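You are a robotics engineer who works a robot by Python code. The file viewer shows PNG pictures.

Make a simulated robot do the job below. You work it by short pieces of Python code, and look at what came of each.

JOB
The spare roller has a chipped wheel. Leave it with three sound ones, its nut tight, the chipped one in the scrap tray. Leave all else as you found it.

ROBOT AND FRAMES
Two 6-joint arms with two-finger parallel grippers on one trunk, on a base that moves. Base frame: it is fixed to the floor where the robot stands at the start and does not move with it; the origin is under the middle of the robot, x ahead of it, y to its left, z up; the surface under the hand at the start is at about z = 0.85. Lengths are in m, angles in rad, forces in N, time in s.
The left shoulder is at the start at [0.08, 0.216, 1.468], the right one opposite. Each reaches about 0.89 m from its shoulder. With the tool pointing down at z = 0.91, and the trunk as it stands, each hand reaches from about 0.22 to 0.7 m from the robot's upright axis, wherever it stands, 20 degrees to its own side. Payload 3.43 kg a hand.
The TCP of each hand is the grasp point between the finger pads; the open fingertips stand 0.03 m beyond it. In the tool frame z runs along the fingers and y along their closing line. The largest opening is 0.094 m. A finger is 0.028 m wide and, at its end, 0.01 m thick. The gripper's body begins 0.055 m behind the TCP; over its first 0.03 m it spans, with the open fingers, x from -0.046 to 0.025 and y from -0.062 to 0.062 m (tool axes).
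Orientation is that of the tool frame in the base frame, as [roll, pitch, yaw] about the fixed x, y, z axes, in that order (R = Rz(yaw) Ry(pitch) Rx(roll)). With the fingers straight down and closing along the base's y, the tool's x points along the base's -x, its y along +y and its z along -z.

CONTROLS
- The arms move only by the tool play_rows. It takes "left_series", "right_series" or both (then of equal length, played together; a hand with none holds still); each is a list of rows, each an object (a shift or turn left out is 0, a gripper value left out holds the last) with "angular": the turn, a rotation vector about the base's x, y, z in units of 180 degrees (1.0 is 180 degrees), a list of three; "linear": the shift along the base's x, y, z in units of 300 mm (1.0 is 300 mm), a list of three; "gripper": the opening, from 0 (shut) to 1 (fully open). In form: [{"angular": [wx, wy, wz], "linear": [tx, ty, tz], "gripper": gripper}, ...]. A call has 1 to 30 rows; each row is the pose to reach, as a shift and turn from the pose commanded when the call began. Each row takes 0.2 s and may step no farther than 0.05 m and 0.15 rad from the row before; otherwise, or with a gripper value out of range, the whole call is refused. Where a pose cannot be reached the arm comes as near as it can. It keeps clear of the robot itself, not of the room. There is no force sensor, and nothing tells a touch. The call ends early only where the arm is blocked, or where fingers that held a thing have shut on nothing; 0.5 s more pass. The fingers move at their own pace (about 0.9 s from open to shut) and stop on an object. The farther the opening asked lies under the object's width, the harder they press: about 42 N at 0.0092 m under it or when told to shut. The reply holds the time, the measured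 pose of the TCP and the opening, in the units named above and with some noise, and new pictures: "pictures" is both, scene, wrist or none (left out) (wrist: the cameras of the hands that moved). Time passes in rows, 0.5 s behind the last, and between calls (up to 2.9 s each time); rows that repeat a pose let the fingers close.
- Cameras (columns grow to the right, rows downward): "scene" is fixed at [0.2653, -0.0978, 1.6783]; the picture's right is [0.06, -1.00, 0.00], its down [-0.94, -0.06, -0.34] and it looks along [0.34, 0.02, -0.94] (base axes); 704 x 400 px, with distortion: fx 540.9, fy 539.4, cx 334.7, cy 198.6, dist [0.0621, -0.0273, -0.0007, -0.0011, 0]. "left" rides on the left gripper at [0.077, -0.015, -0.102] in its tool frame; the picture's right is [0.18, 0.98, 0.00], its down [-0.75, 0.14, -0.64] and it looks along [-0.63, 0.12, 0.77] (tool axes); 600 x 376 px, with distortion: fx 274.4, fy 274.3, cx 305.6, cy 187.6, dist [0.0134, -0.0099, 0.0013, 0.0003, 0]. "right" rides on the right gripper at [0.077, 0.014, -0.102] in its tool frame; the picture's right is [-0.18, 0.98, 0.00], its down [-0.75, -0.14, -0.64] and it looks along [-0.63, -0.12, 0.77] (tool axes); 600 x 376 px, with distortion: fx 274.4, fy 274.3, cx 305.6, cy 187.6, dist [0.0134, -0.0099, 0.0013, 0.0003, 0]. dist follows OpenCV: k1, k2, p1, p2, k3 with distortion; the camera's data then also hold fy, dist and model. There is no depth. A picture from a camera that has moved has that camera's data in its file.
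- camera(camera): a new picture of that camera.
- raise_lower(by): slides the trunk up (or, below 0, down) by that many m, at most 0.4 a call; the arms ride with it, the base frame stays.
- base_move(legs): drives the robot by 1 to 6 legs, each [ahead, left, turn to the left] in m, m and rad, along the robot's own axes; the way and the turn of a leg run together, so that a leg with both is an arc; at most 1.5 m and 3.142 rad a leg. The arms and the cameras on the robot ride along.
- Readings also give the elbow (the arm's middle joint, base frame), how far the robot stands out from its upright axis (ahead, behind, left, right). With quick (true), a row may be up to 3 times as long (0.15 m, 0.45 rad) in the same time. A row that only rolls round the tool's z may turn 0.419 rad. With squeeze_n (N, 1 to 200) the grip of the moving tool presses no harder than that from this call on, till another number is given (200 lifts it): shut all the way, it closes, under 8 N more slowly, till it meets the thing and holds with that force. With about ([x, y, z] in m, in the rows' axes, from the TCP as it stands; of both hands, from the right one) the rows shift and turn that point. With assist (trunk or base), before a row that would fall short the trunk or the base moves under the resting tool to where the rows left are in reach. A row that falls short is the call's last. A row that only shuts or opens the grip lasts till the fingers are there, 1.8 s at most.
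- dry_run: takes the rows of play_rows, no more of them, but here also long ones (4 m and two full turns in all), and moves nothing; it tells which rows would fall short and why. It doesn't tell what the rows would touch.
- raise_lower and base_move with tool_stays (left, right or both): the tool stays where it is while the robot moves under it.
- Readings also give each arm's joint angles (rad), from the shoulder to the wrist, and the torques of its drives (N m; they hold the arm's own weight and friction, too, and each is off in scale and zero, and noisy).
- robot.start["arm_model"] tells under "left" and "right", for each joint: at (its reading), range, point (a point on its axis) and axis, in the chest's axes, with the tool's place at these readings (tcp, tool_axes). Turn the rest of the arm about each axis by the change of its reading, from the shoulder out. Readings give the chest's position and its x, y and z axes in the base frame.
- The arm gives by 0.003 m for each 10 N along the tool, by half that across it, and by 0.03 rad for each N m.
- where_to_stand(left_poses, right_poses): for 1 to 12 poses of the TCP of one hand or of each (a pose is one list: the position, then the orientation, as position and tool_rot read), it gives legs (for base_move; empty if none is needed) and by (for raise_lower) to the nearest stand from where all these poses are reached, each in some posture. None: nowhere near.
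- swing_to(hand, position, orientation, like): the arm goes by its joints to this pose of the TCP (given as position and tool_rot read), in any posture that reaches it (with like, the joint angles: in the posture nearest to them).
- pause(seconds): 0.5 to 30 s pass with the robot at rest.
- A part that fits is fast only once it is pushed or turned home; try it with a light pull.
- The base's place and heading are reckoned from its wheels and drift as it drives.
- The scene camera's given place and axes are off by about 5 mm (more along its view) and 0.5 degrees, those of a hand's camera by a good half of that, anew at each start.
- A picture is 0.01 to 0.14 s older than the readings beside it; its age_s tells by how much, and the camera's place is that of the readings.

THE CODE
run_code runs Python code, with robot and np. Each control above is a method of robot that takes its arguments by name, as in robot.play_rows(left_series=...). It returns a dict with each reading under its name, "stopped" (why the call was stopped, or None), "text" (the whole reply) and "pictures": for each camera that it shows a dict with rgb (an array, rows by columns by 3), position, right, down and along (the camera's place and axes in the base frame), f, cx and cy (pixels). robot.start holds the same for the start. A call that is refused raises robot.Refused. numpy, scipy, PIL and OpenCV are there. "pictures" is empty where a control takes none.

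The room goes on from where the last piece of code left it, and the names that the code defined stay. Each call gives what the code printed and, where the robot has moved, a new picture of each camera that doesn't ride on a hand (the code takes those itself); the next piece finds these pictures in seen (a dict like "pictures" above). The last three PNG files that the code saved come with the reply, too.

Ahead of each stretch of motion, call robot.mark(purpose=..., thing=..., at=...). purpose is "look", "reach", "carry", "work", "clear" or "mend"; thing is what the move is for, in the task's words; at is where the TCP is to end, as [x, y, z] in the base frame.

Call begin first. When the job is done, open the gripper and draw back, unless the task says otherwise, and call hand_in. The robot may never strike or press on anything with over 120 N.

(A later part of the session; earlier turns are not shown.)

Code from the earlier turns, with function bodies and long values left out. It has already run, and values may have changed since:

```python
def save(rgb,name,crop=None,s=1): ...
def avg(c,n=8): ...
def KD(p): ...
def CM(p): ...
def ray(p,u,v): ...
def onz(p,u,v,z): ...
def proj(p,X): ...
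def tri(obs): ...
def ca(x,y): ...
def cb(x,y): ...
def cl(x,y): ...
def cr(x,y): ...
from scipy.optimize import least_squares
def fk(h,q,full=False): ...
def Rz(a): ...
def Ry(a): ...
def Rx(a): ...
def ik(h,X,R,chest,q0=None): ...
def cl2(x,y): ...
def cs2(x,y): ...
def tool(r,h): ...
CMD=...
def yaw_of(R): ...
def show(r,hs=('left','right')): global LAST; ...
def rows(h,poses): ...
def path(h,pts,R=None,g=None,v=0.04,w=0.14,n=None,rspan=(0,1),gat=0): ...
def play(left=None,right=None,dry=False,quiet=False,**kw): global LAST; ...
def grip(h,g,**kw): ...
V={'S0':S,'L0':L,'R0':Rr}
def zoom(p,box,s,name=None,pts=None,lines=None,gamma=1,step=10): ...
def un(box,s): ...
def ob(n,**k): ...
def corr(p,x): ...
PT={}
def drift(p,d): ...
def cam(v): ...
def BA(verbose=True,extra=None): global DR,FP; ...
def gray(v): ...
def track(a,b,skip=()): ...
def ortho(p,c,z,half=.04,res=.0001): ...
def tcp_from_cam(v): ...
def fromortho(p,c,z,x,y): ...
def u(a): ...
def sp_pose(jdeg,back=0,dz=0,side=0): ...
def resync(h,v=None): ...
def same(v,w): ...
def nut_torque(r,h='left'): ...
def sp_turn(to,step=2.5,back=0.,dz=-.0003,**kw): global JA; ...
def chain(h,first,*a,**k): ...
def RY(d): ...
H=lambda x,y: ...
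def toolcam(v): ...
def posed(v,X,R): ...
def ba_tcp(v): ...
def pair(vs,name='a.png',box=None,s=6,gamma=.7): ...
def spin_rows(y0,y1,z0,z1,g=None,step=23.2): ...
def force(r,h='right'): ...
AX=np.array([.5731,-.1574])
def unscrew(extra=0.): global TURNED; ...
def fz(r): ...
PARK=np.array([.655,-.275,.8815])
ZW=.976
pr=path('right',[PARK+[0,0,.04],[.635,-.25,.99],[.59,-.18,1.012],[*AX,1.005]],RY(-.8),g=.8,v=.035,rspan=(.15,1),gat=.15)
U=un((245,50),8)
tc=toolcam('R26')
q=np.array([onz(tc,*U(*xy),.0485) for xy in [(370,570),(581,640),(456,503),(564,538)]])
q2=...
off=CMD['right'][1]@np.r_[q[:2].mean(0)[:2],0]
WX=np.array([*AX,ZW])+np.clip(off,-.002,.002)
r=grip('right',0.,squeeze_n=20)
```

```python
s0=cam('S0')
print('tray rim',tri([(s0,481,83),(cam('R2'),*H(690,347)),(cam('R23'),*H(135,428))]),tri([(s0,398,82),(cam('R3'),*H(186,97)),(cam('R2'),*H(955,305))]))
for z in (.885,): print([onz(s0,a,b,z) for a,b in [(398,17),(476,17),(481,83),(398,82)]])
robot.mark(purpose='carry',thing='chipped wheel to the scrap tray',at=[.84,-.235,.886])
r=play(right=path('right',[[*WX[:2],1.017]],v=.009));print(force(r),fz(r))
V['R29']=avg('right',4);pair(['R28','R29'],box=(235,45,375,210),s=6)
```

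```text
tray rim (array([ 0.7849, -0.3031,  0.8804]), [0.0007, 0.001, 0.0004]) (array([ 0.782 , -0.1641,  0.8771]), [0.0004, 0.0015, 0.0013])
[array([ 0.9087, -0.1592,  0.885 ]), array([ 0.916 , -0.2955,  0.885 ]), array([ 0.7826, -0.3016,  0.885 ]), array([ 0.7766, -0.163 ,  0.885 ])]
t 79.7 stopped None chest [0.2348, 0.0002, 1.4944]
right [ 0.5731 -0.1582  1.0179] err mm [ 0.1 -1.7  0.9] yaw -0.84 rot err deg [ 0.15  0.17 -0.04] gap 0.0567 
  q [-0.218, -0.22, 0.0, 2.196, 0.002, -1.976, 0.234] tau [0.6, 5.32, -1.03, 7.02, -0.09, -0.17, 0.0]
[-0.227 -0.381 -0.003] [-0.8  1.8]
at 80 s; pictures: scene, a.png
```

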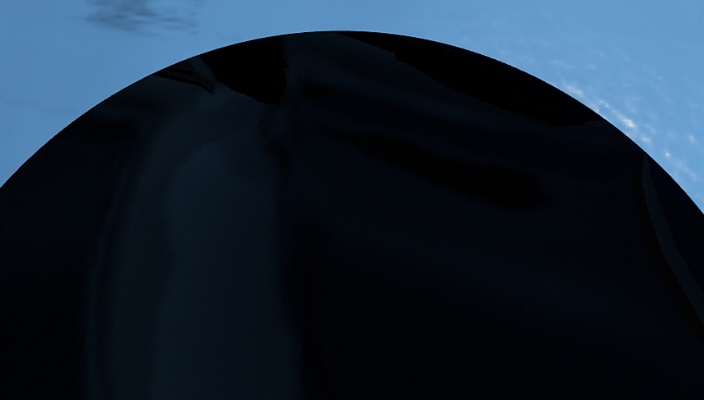

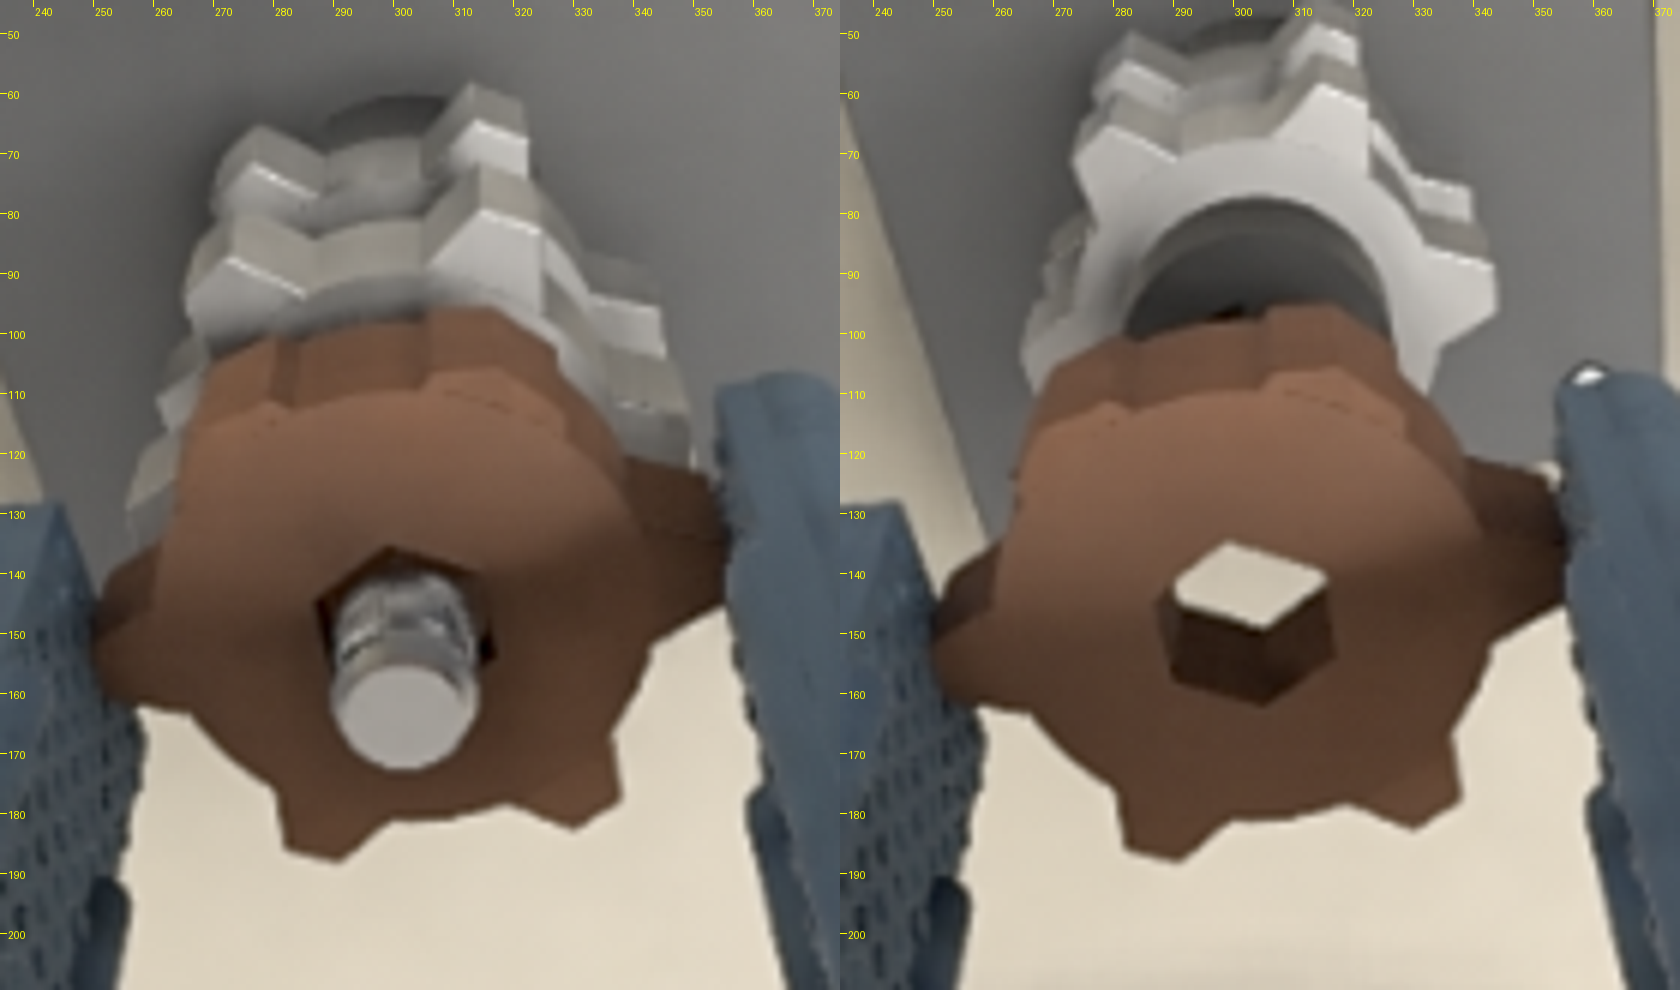

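```python
TR=np.array([.84,-.233,.8865])
pr=path('right',[[.63,-.172,1.014],[.80,-.227,.955],[.839,-.233,.92],TR],v=.04)
play(right=pr,dry=True)
print(robot.dry_run(right_series=rows('right',[(np.array([.838,-.073,.93]),RY(0),None),(np.array([.838,-.073,.881]),RY(0),None)]))['text'])
r=play(right=pr);print(force(r))
V['R30']=avg('right',4);save(V['R30']['rgb'],'a.png',s=2)
ortho(cam('R3'),PT['loose'],PT['loose'][2]).save('b.png')
```

```text
13 rows every row is in reach
every row is in reach
t 82.8 stopped None chest [0.2363, 0.0002, 1.4938]
right [ 0.839  -0.2349  0.887 ] err mm [-1.  -1.9  0.5] yaw -0.84 rot err deg [ 0.15  0.17 -0.04] gap 0.0567 
  q [0.037, 0.569, 0.0, 0.749, 0.002, -1.319, -0.021] tau [0.48, 18.85, -1.19, 6.42, -0.06, -0.06, 0.01]
[ 0.1679 -0.1645 -0.0137]
at 83 s; pictures: scene, a.png, b.png
```

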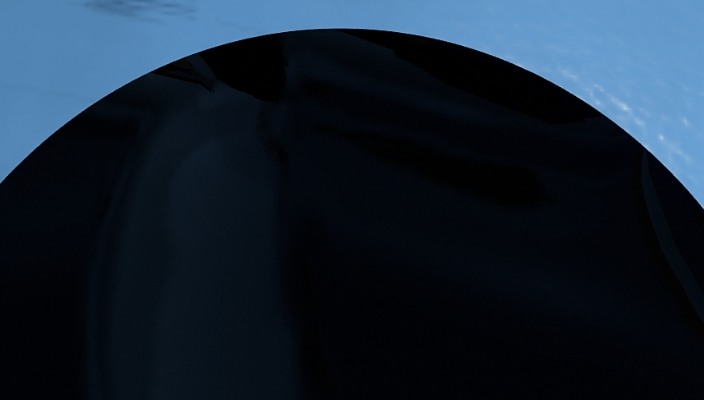

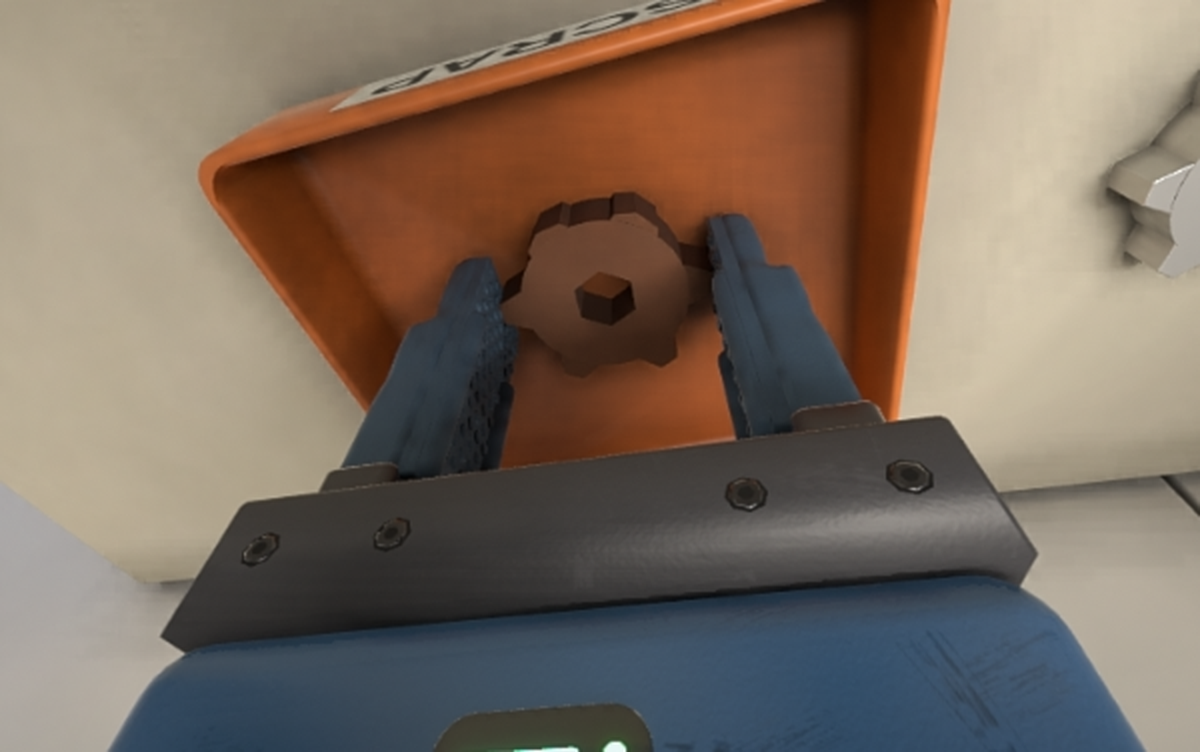

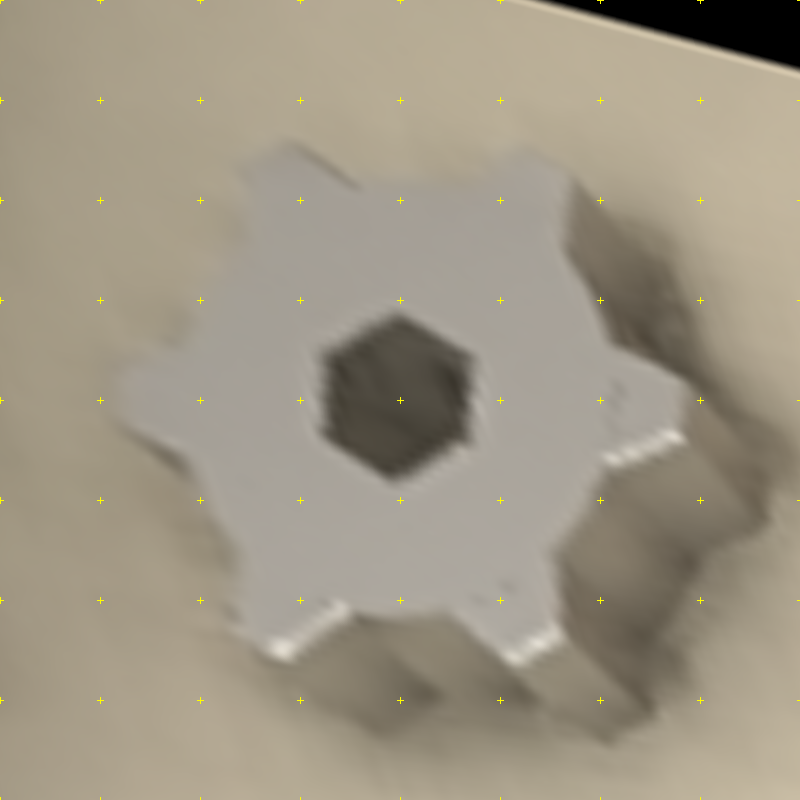

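```python
TR[2]=.8842
r=play(right=[(TR,RY(-.8),None),(TR,RY(-.8),.77)])
V['R31']=avg('right',3)
LW=np.array([.838,-.0725,.8815])
robot.mark(purpose='reach',thing='sound wheel',at=LW.tolist())
pr=path('right',[TR+[0,0,.033],[.838,-.19,.927],[.838,-.11,.925],LW+[0,0,.03]],RY(-1.5),v=.03)
play(right=pr,dry=True)
r=play(right=pr);print(force(r))
V['R32']=avg('right',4);save(V['R32']['rgb'],'a.png',s=2)
Xc=(np.array(r['right_position'])+tcp_from_cam('R32'))/2
ortho(posed('R32',Xc,tool(r,'right')[1]),Xc,.8615).save('b.png');save(V['R31']['rgb'],'c.png')
```

```text
t 83.9 stopped None chest [0.2358, 0.0002, 1.4937]
right [ 0.8376 -0.2345  0.8848] err mm [-2.4 -1.5  0.6] yaw -0.84 rot err deg [ 0.15  0.17 -0.04] gap 0.0728 
  q [0.035, 0.571, 0.0, 0.737, 0.002, -1.307, -0.021] tau [0.49, 19.32, -1.04, 6.37, -0.05, -0.21, -0.01]
11 rows every row is in reach
t 86.4 stopped None chest [0.236, 0.0005, 1.4938]
right [ 0.8373 -0.0727  0.9107] err mm [-0.7 -0.2 -0.8] yaw -1.41 rot err deg [-0.09  0.    0.09] gap 0.0728 
  q [-0.265, 0.613, 0.0, 0.75, -0.002, -1.365, 0.29] tau [0.85, 20.01, -1.09, 6.77, 0.03, -0.2, -0.06]
[-0.3714 -0.2952  0.0397]
at 86 s; pictures: scene, a.png, b.png, c.png
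```

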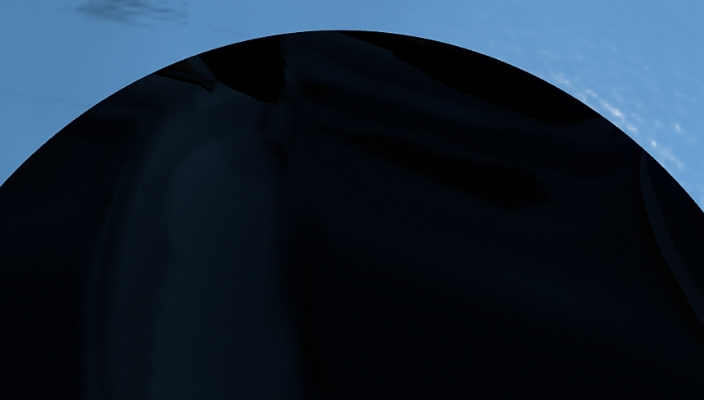

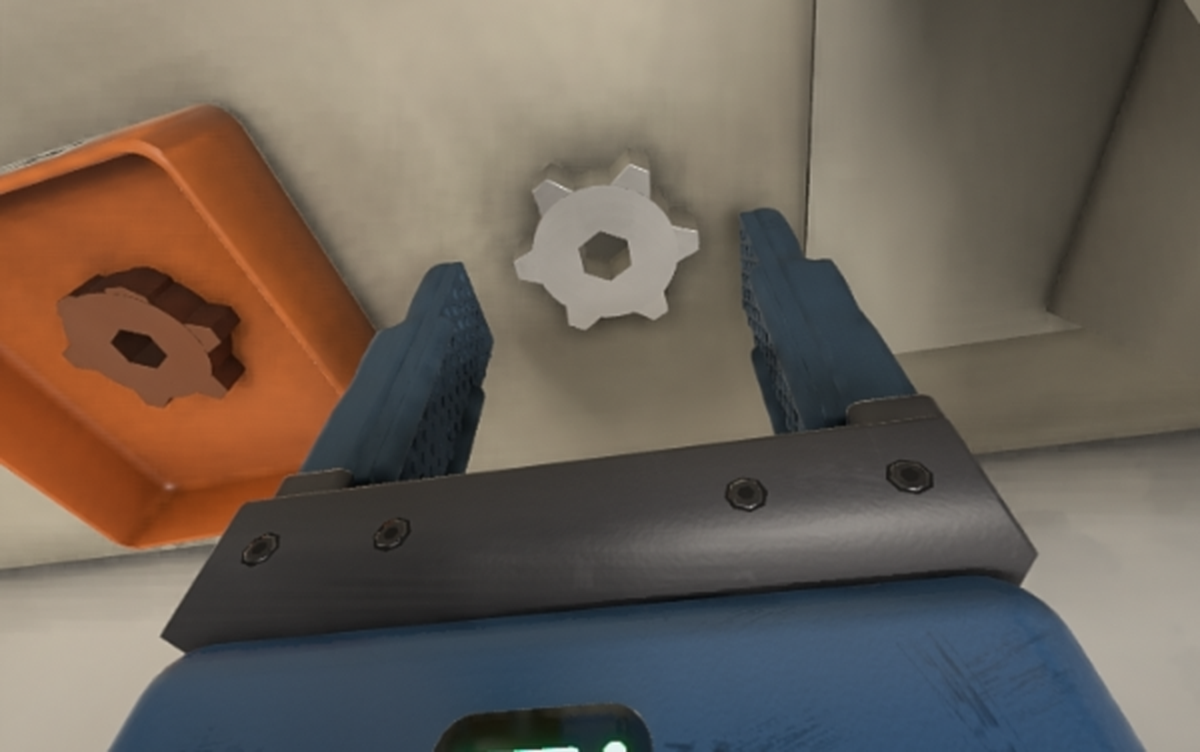

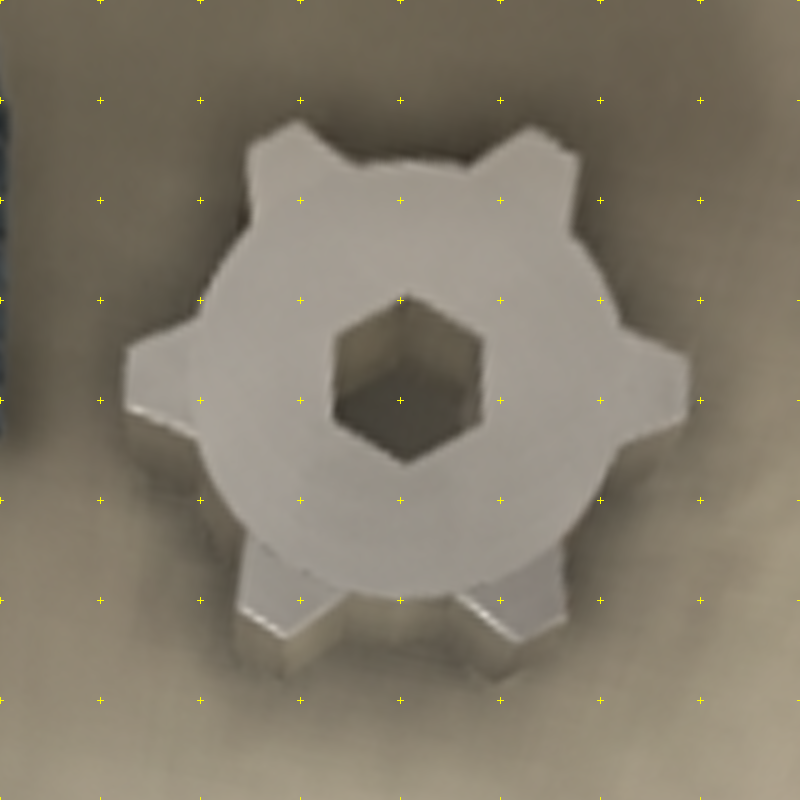

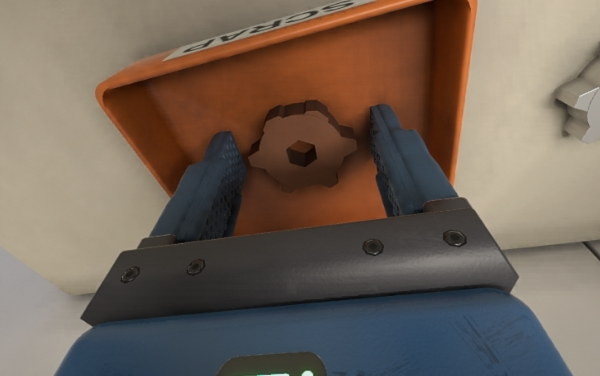

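```python
LW=LW+[.0018,-.0008,0]
r=play(right=path('right',[LW],RY(-1.0),v=.012));print(force(r))
r=grip('right',0.,squeeze_n=20);print(force(r))
V['R33']=avg('right',4);pair(['R29','R33'],box=(235,85,375,210),s=6)
```

```text
t 87.6 stopped None chest [0.2358, 0.0001, 1.4938]
right [ 0.8387 -0.0735  0.8819] err mm [-1.1 -0.2  0.4] yaw -0.89 rot err deg [-0.03  0.17  0.11] gap 0.0728 
  q [-0.264, 0.698, 0.0, 0.494, 0.0, -1.192, 0.278] tau [0.63, 20.52, -0.87, 6.31, -0.09, -0.25, 0.0]
[-0.5344 -0.5221 -0.0067]
t 89.4 stopped None chest [0.2345, -0.0004, 1.4935]
right [ 0.8384 -0.0734  0.8816] err mm [-1.4 -0.1  0.1] yaw -0.89 rot err deg [-0.03  0.23  0.11] gap 0.0568 
  q [-0.264, 0.7, 0.0, 0.487, 0.0, -1.19, 0.278] tau [0.22, 20.95, -1.05, 5.98, -0.11, -0.01, -0.03]
[0.4021 0.012  0.0352]
at 89 s; pictures: scene, a.png
```

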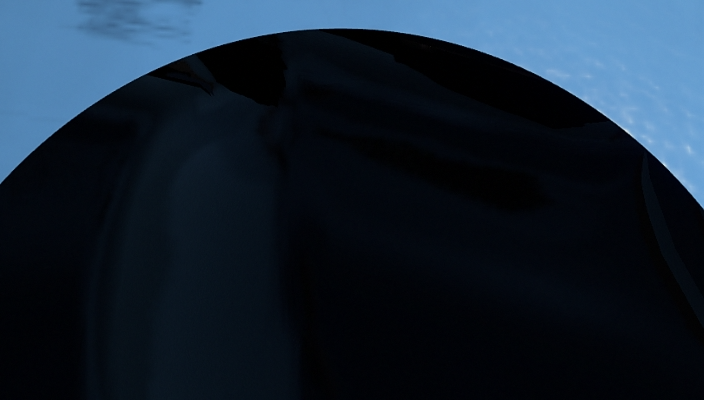

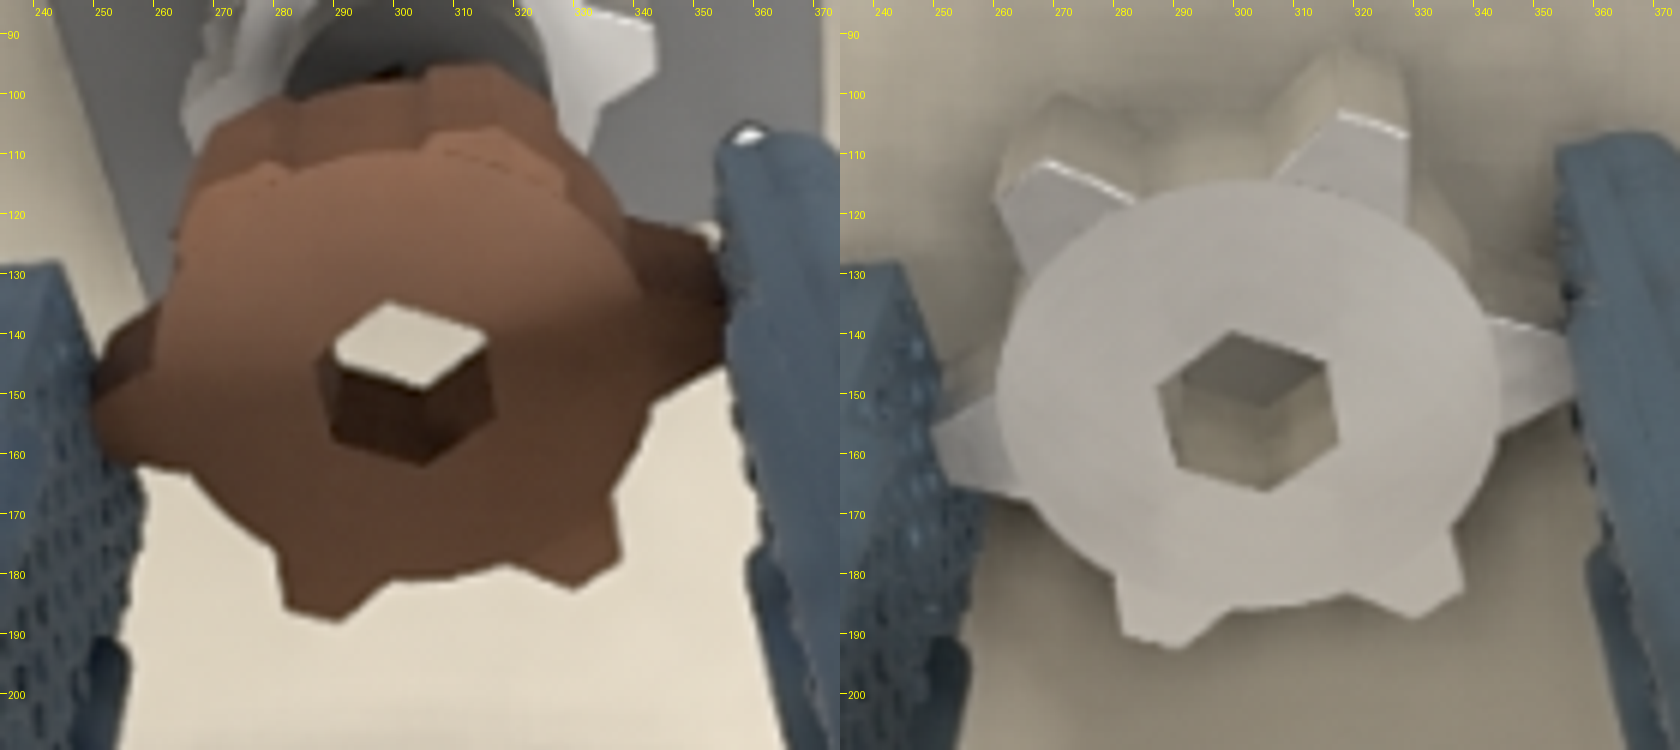

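```python
from scipy.ndimage import map_coordinates, gaussian_filter
def edgefit(p,model,x0,rng=(3,2,1.2),name=None,box=None):
    img=gaussian_filter((p['rgb']/255.)**2.2,(.5,.5,0));x=np.array(x0,float)
    def samp(x):
        Ps=[];Qs=[]
        for a,b in model(x):
            for t in np.linspace(.2,.8,6): Ps.append(a+(b-a)*t);Qs.append(a+(b-a)*(t+.05))
        a=proj(p,np.array(Ps));d=proj(p,np.array(Qs))-a;d/=np.linalg.norm(d,axis=1)[:,None];return a,np.c_[-d[:,1],d[:,0]]
    for w in rng:
        a,n=samp(x);s=np.arange(-w,w+.01,.1);Q=a[:,None]+s[None,:,None]*n[:,None]
        pr=np.stack([map_coordinates(img[...,c],[Q[...,1],Q[...,0]],order=3) for c in range(3)],-1)
        g=np.linalg.norm(np.gradient(pr,axis=1),axis=2);k=g.argmax(1);ok=(k>0)&(k<len(s)-1);T=a+s[k][:,None]*n
        o=least_squares(lambda x:((samp(x)[0]-T)*n).sum(1)[ok],x,loss='soft_l1',f_scale=.25,x_scale=.001);x=o.x
    if name: zoom(p,box,7,name,pts=T[ok],lines=[proj(p,np.array(e)) for e in model(x)],gamma=.7)
    return x,round(float(np.median(np.abs(o.fun))),2)
def wheel_model(shape=None):
    def m(x):
        rt,wt,wr,rb=shape if shape is not None else x[4:8]
        c=np.array(x[:3]);E=[]
        for a in (90,150,210,270):
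            e=u(np.radians(a)+x[3]);t=u(np.radians(a+90)+x[3])
            q=[c+.0215*e-wr*t,c+rt*e-wt*t,c+rt*e+wt*t,c+.0215*e+wr*t]
            E+={90:[(q[2],q[3])],270:[(q[0],q[1])]}.get(a,[(q[0],q[1]),(q[1],q[2]),(q[2],q[3])])
        for a in range(0,360,60): E.append((c+rb*u(np.radians(a)+x[3]),c+rb*u(np.radians(a+60)+x[3])))
        return E
    return m
x,e=edgefit(toolcam('R29'),lambda x:wheel_model()(np.r_[x[:2],.021,x[2:]]),[0,0,0,.0282,.003,.006,.0085]);print(x,e);SH=x[3:]
W_old=edgefit(toolcam('R29'),wheel_model(SH),[0,0,.021,0]);print(W_old)
print(edgefit(toolcam('R33'),wheel_model(SH),[-.0005,0,.018,0]))
robot.mark(purpose='carry',thing='sound wheel onto the roller',at=[*WX[:2],.9735])
pr=path('right',[LW+[-.004,-.004,.03],[.78,-.105,.96],[.66,-.145,1.012],[WX[0]-.001,WX[1],1.012]],RY(-.8),v=.04)
play(right=pr,dry=True)
r=play(right=pr);print(force(r))
V['R34']=avg('right',4);pair(['R29','R34'],box=(235,45,375,210),s=6)
W_new=edgefit(toolcam('R34'),wheel_model(SH),[-.0005,0,.018,0],name='b.png',box=(235,85,375,210));print(W_new)
pair(['R29','R34'],'c.png',box=(200,0,400,160),s=4)
```

```text
[ 0.0006  0.0001 -0.0082  0.0279  0.0029  0.0055  0.0086] 0.13
(array([ 0.0005,  0.    ,  0.0212, -0.0073]), 0.12)
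(array([-0.0012,  0.0001,  0.0195,  0.0048]), 0.1)
14 rows every row is in reach
t 92.6 stopped None chest [0.2341, -0.0007, 1.4935]
right [ 0.5704 -0.1571  1.0133] err mm [-1.6 -0.6  1.3] yaw -0.78 rot err deg [-0.03  0.17  0.02] gap 0.0568 
  q [-0.223, -0.225, 0.0, 2.187, 0.0, -1.962, 0.237] tau [0.91, 6.23, -0.95, 7.08, 0.01, -0.2, -0.02]
[-0.3976 -0.2126  0.0114]
(array([-0.0012,  0.0001,  0.0194,  0.0053]), 0.1)
at 93 s; pictures: scene, a.png, b.png, c.png
```

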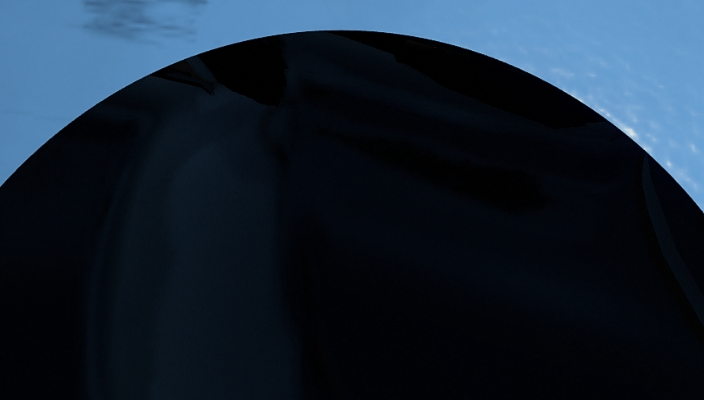

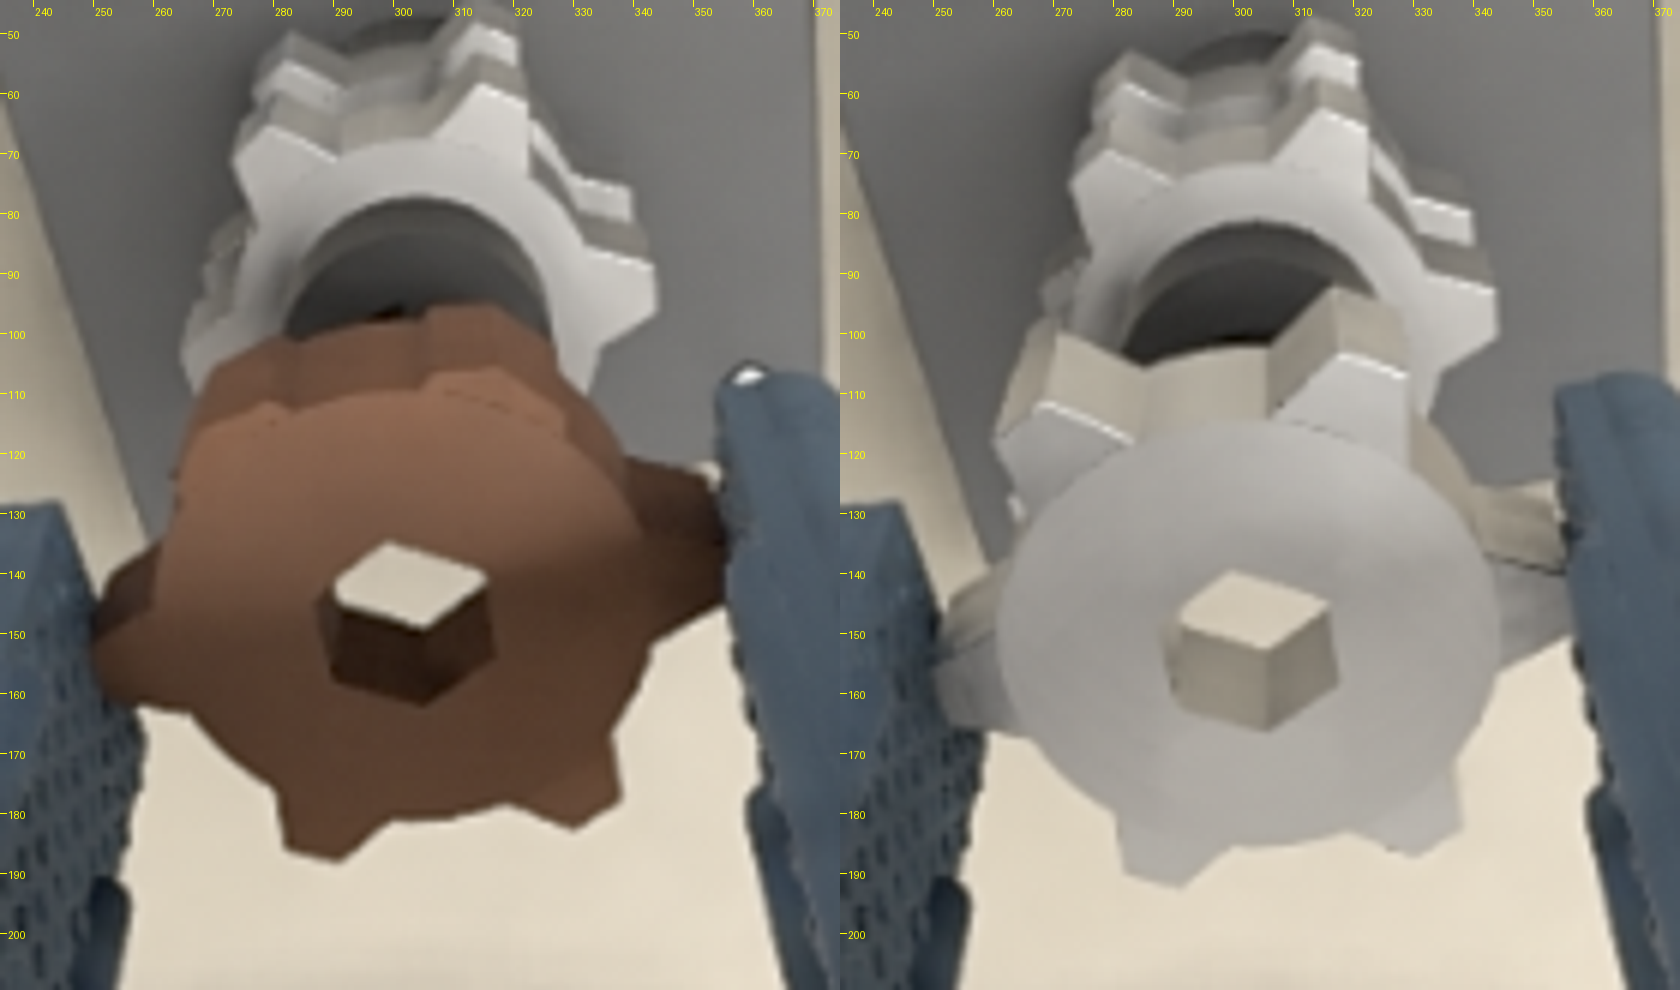

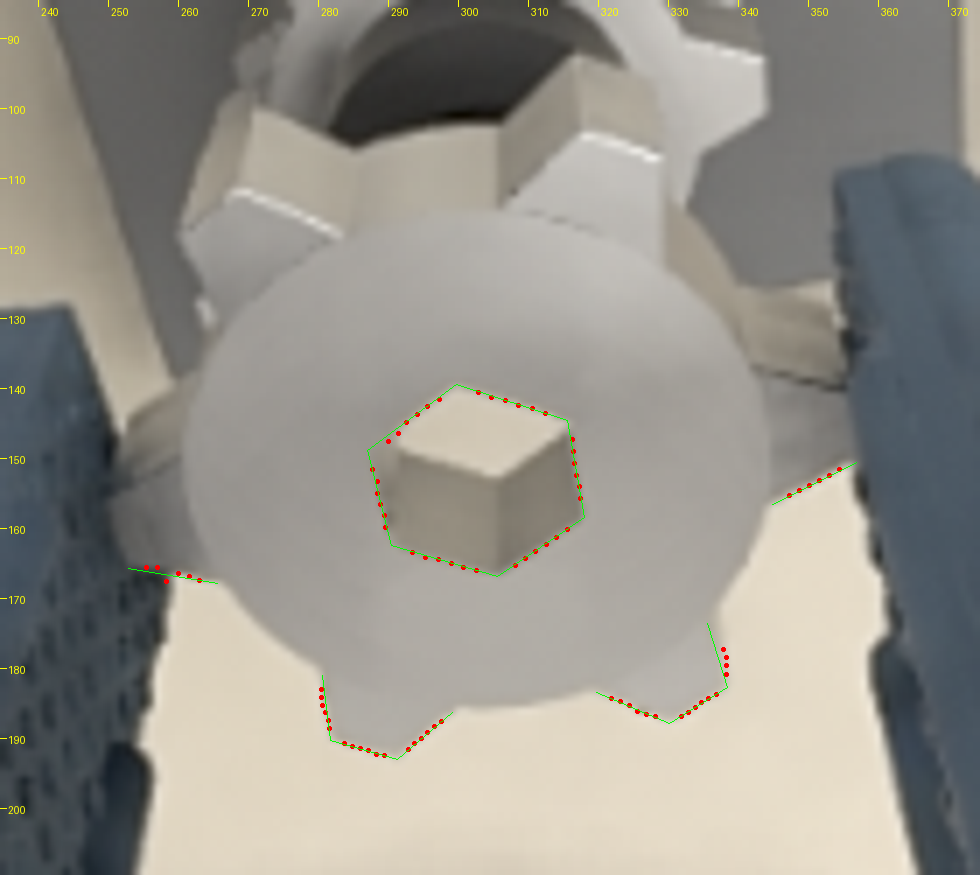

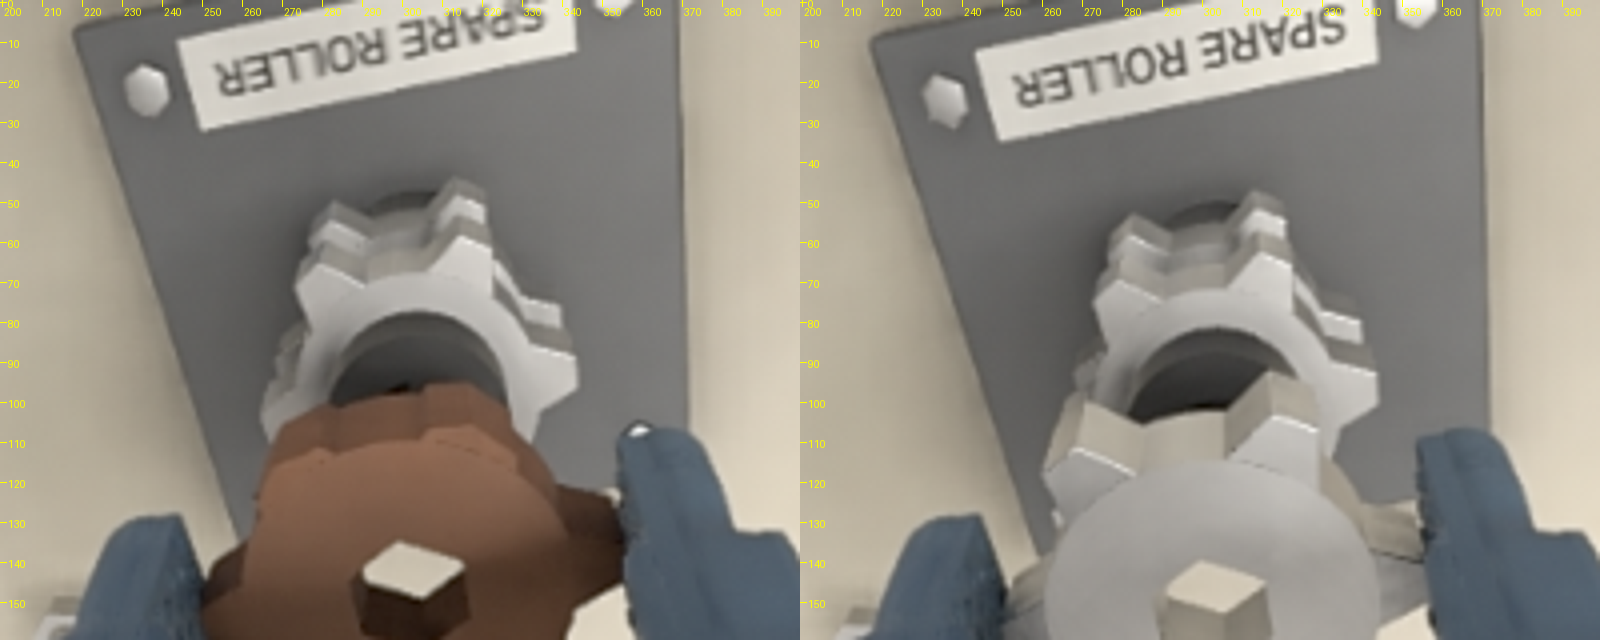

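```python
def lower_model(x):
    rt,wt,wr,rb=SH;c=np.array(x[:3]);E=[]
    for a in (-30,30,90):
        e=u(np.radians(a)+x[3]);t=u(np.radians(a+90)+x[3])
        q=[c+.0215*e-wr*t,c+rt*e-wt*t,c+rt*e+wt*t,c+.0215*e+wr*t]
        E+={-30:[(q[0],q[1])],30:[(q[0],q[1]),(q[2],q[3])],90:[(q[1],q[2])]}[a]
    return E
def plate_model(x):
    c=np.array(x[:3]);Q=Rz(x[3]);h=.0592
    f=lambda a,b:c+Q@np.array([a,b,0])
    return [(f(.055,-h),f(0,-h)),(f(0,-h),f(-.03,-h)),(f(.05,h),f(0,h)),(f(0,h),f(-.03,h)),(f(x[4],-.037),f(x[4],0)),(f(x[4],0),f(x[4],.037))]
zp=.976-.859
for v,dz in (('R28',0),('R29',.0415),('R34',.0365)):
    print(v,edgefit(toolcam(v),lambda x:plate_model([x[0],x[1],zp+dz,x[2],.0385]),[0,0,0],name='a.png',box=(205,0,385,130)))
zoom(V['R28'],(245,55,365,150),8,'b.png');zoom(V['R34'],(245,40,365,135),8,'c.png')
```

```text
R28 (array([-0.001 ,  0.0002, -0.0018]), 0.16)
R29 (array([-0.0018,  0.0006, -0.0049]), 0.44)
R34 (array([ 0.0018,  0.0002, -0.0024]), 0.29)
at 93 s; pictures: a.png, b.png, c.png
```

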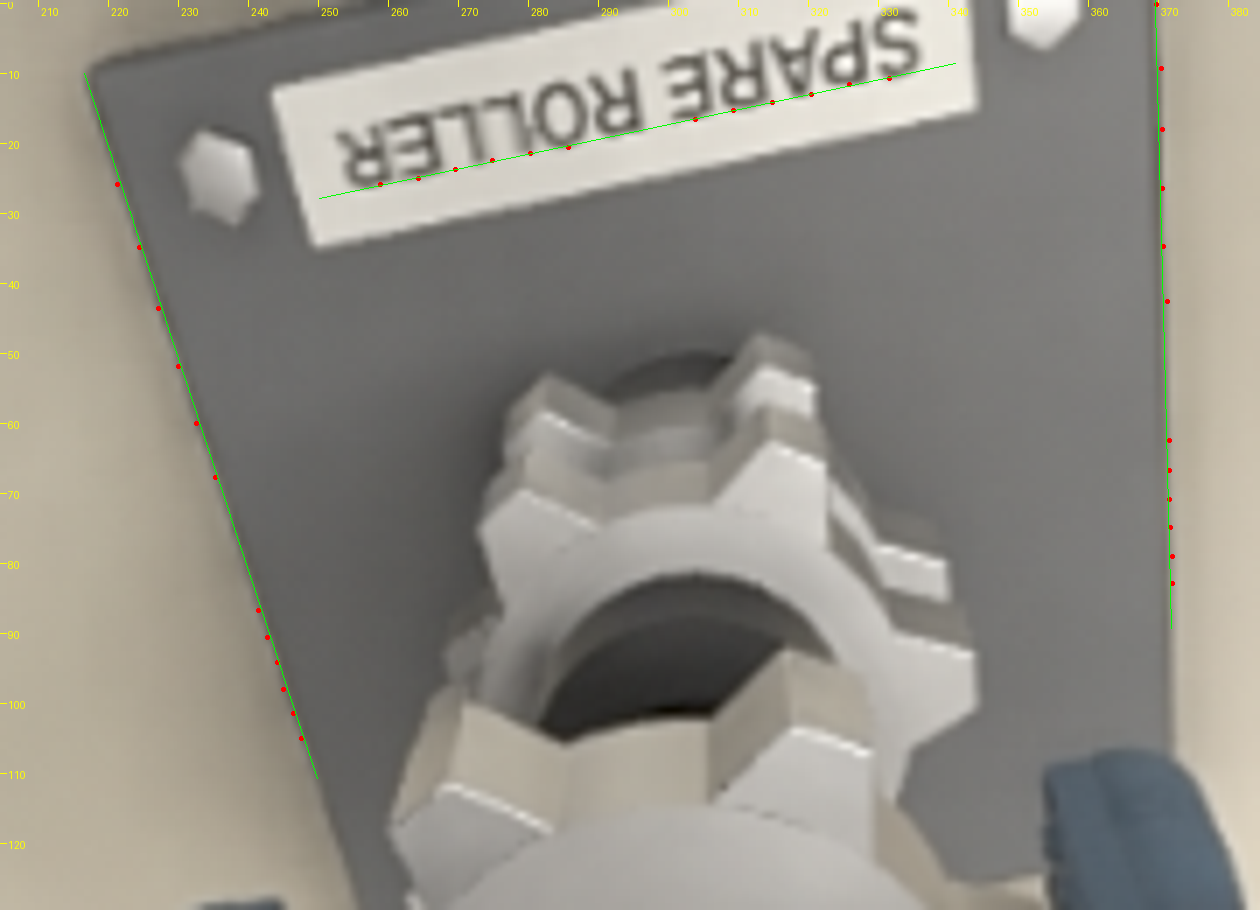

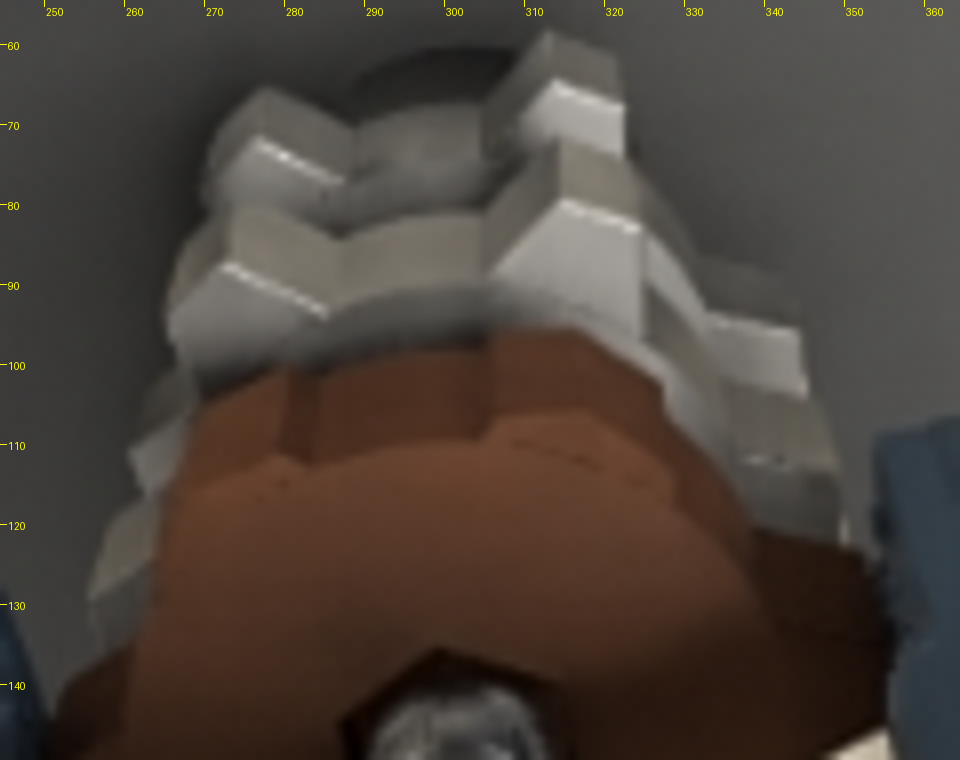

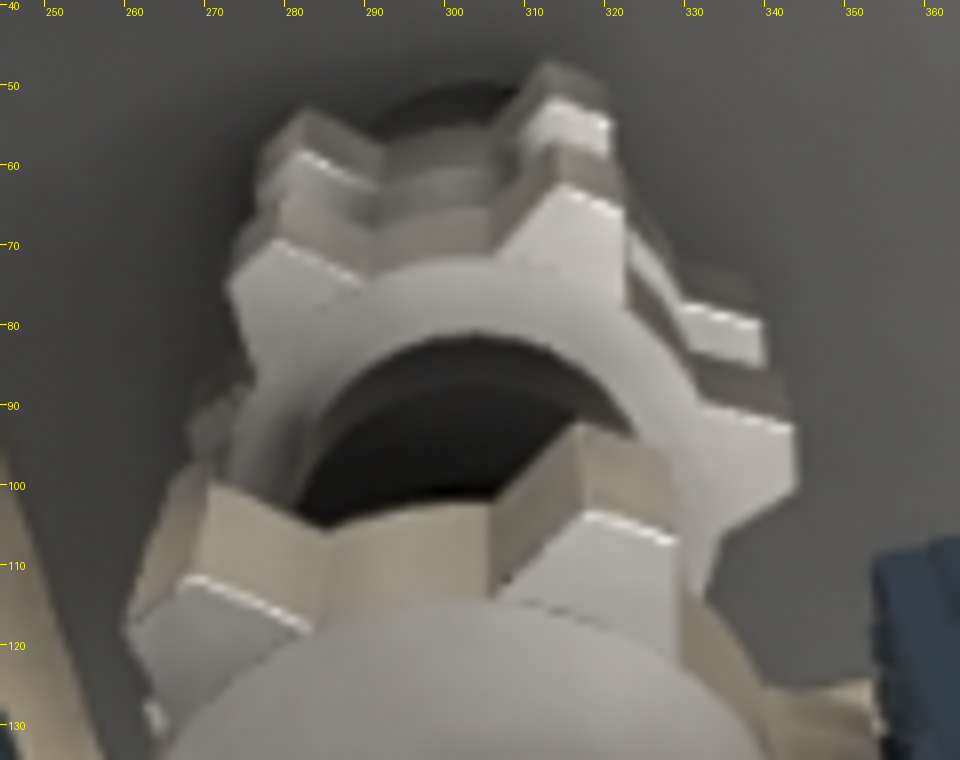

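```python
U1=un((245,55),8);U2=un((245,40),8)
a=[U1(*p) for p in [(225,261),(167,318),(564,197),(643,224)]];b=[U2(*p) for p in [(278,238),(226,288),(562,184),(625,208)]]
for z in (.049,.051):
    qa=np.array([onz(toolcam('R28'),*p,z) for p in a]).mean(0);qb=np.array([onz(toolcam('R34'),*p,z+.0365) for p in b]).mean(0);print(qa,qb,qb-qa)
for v,dz in (('R28',0),('R29',.0415),('R34',.0365)):
    print(v,edgefit(toolcam(v),lambda x:plate_model([x[0],x[1],zp+dz,x[2],.0365]),[0,0,0]))
```

```text
[ 0.0239 -0.0003  0.049 ] [0.0222 0.0002 0.0855] [-0.0018  0.0004  0.0365]
[ 0.0233 -0.0005  0.051 ] [ 0.0216 -0.      0.0875] [-0.0017  0.0005  0.0365]
R28 (array([ 0.001 ,  0.0001, -0.0004]), 0.14)
R29 (array([ 0.0002,  0.0006, -0.0044]), 0.49)
R34 (array([-0.001 ,  0.0003, -0.0042]), 0.3)
at 93 s; pictures: none, as the robot has not moved
```

```python
W2=CMD['right'][0][:2]+[.0003,.0001]
r=play(right=path('right',[[*W2,.9945]],RY(-.5),v=.007));print(force(r),fz(r))
V['R35']=avg('right',4);vs=['R35']
if fz(r).mean()>-4 and np.linalg.norm(force(r)[:2])<4:
    r=play(right=path('right',[[*W2,.982]],v=.005));print(force(r),fz(r))
    V['R36']=avg('right',4);vs=['R35','R36']
    if fz(r).mean()>-4 and np.linalg.norm(force(r)[:2])<4:
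        r=play(right=path('right',[[*W2,.9728]],v=.004));print(force(r),fz(r))
        V['R37']=avg('right',4);vs=['R28','R37']
pair(vs,box=(235,55,375,210),s=6)
```

```text
t 93.7 stopped None chest [0.2348, -0.0006, 1.4935]
right [ 0.571  -0.1573  0.9928] err mm [-1.3 -0.9 -1.7] yaw -0.89 rot err deg [-0.03  0.23 -0.39] gap 0.0568 
  q [-0.222, -0.236, 0.0, 2.135, 0.0, -1.901, 0.236] tau [-0.08, 5.05, -1.07, 7.6, -0.09, -0.05, 0.02]
[ 0.197   0.1148 -0.0136] [-2.   3.4]
t 94.7 stopped None chest [0.2345, -0.0006, 1.4935]
right [ 0.5719 -0.1567  0.9825] err mm [-0.4 -0.3  0.5] yaw -0.78 rot err deg [-0.03  0.17 -0.28] gap 0.0568 
  q [-0.225, -0.243, 0.0, 2.105, 0.0, -1.866, 0.239] tau [0.88, 4.59, -1.2, 7.45, 0.06, -0.06, -0.08]
[0.1655 0.0559 0.0681] [-3.3  2.9]
t 95.9 stopped None chest [0.2346, -0.0005, 1.4935]
right [ 0.5709 -0.1579  0.972 ] err mm [-1.4 -1.5 -0.8] yaw -0.89 rot err deg [-0.03  0.06 -0.39] gap 0.0568 
  q [-0.223, -0.25, 0.0, 2.08, 0.0, -1.831, 0.237] tau [0.09, 3.32, -1.12, 6.4, 0.1, -0.5, 0.0]
[-1.8488  0.2894  0.0005] [-3.8  0.7]
at 96 s; pictures: scene, a.png
```

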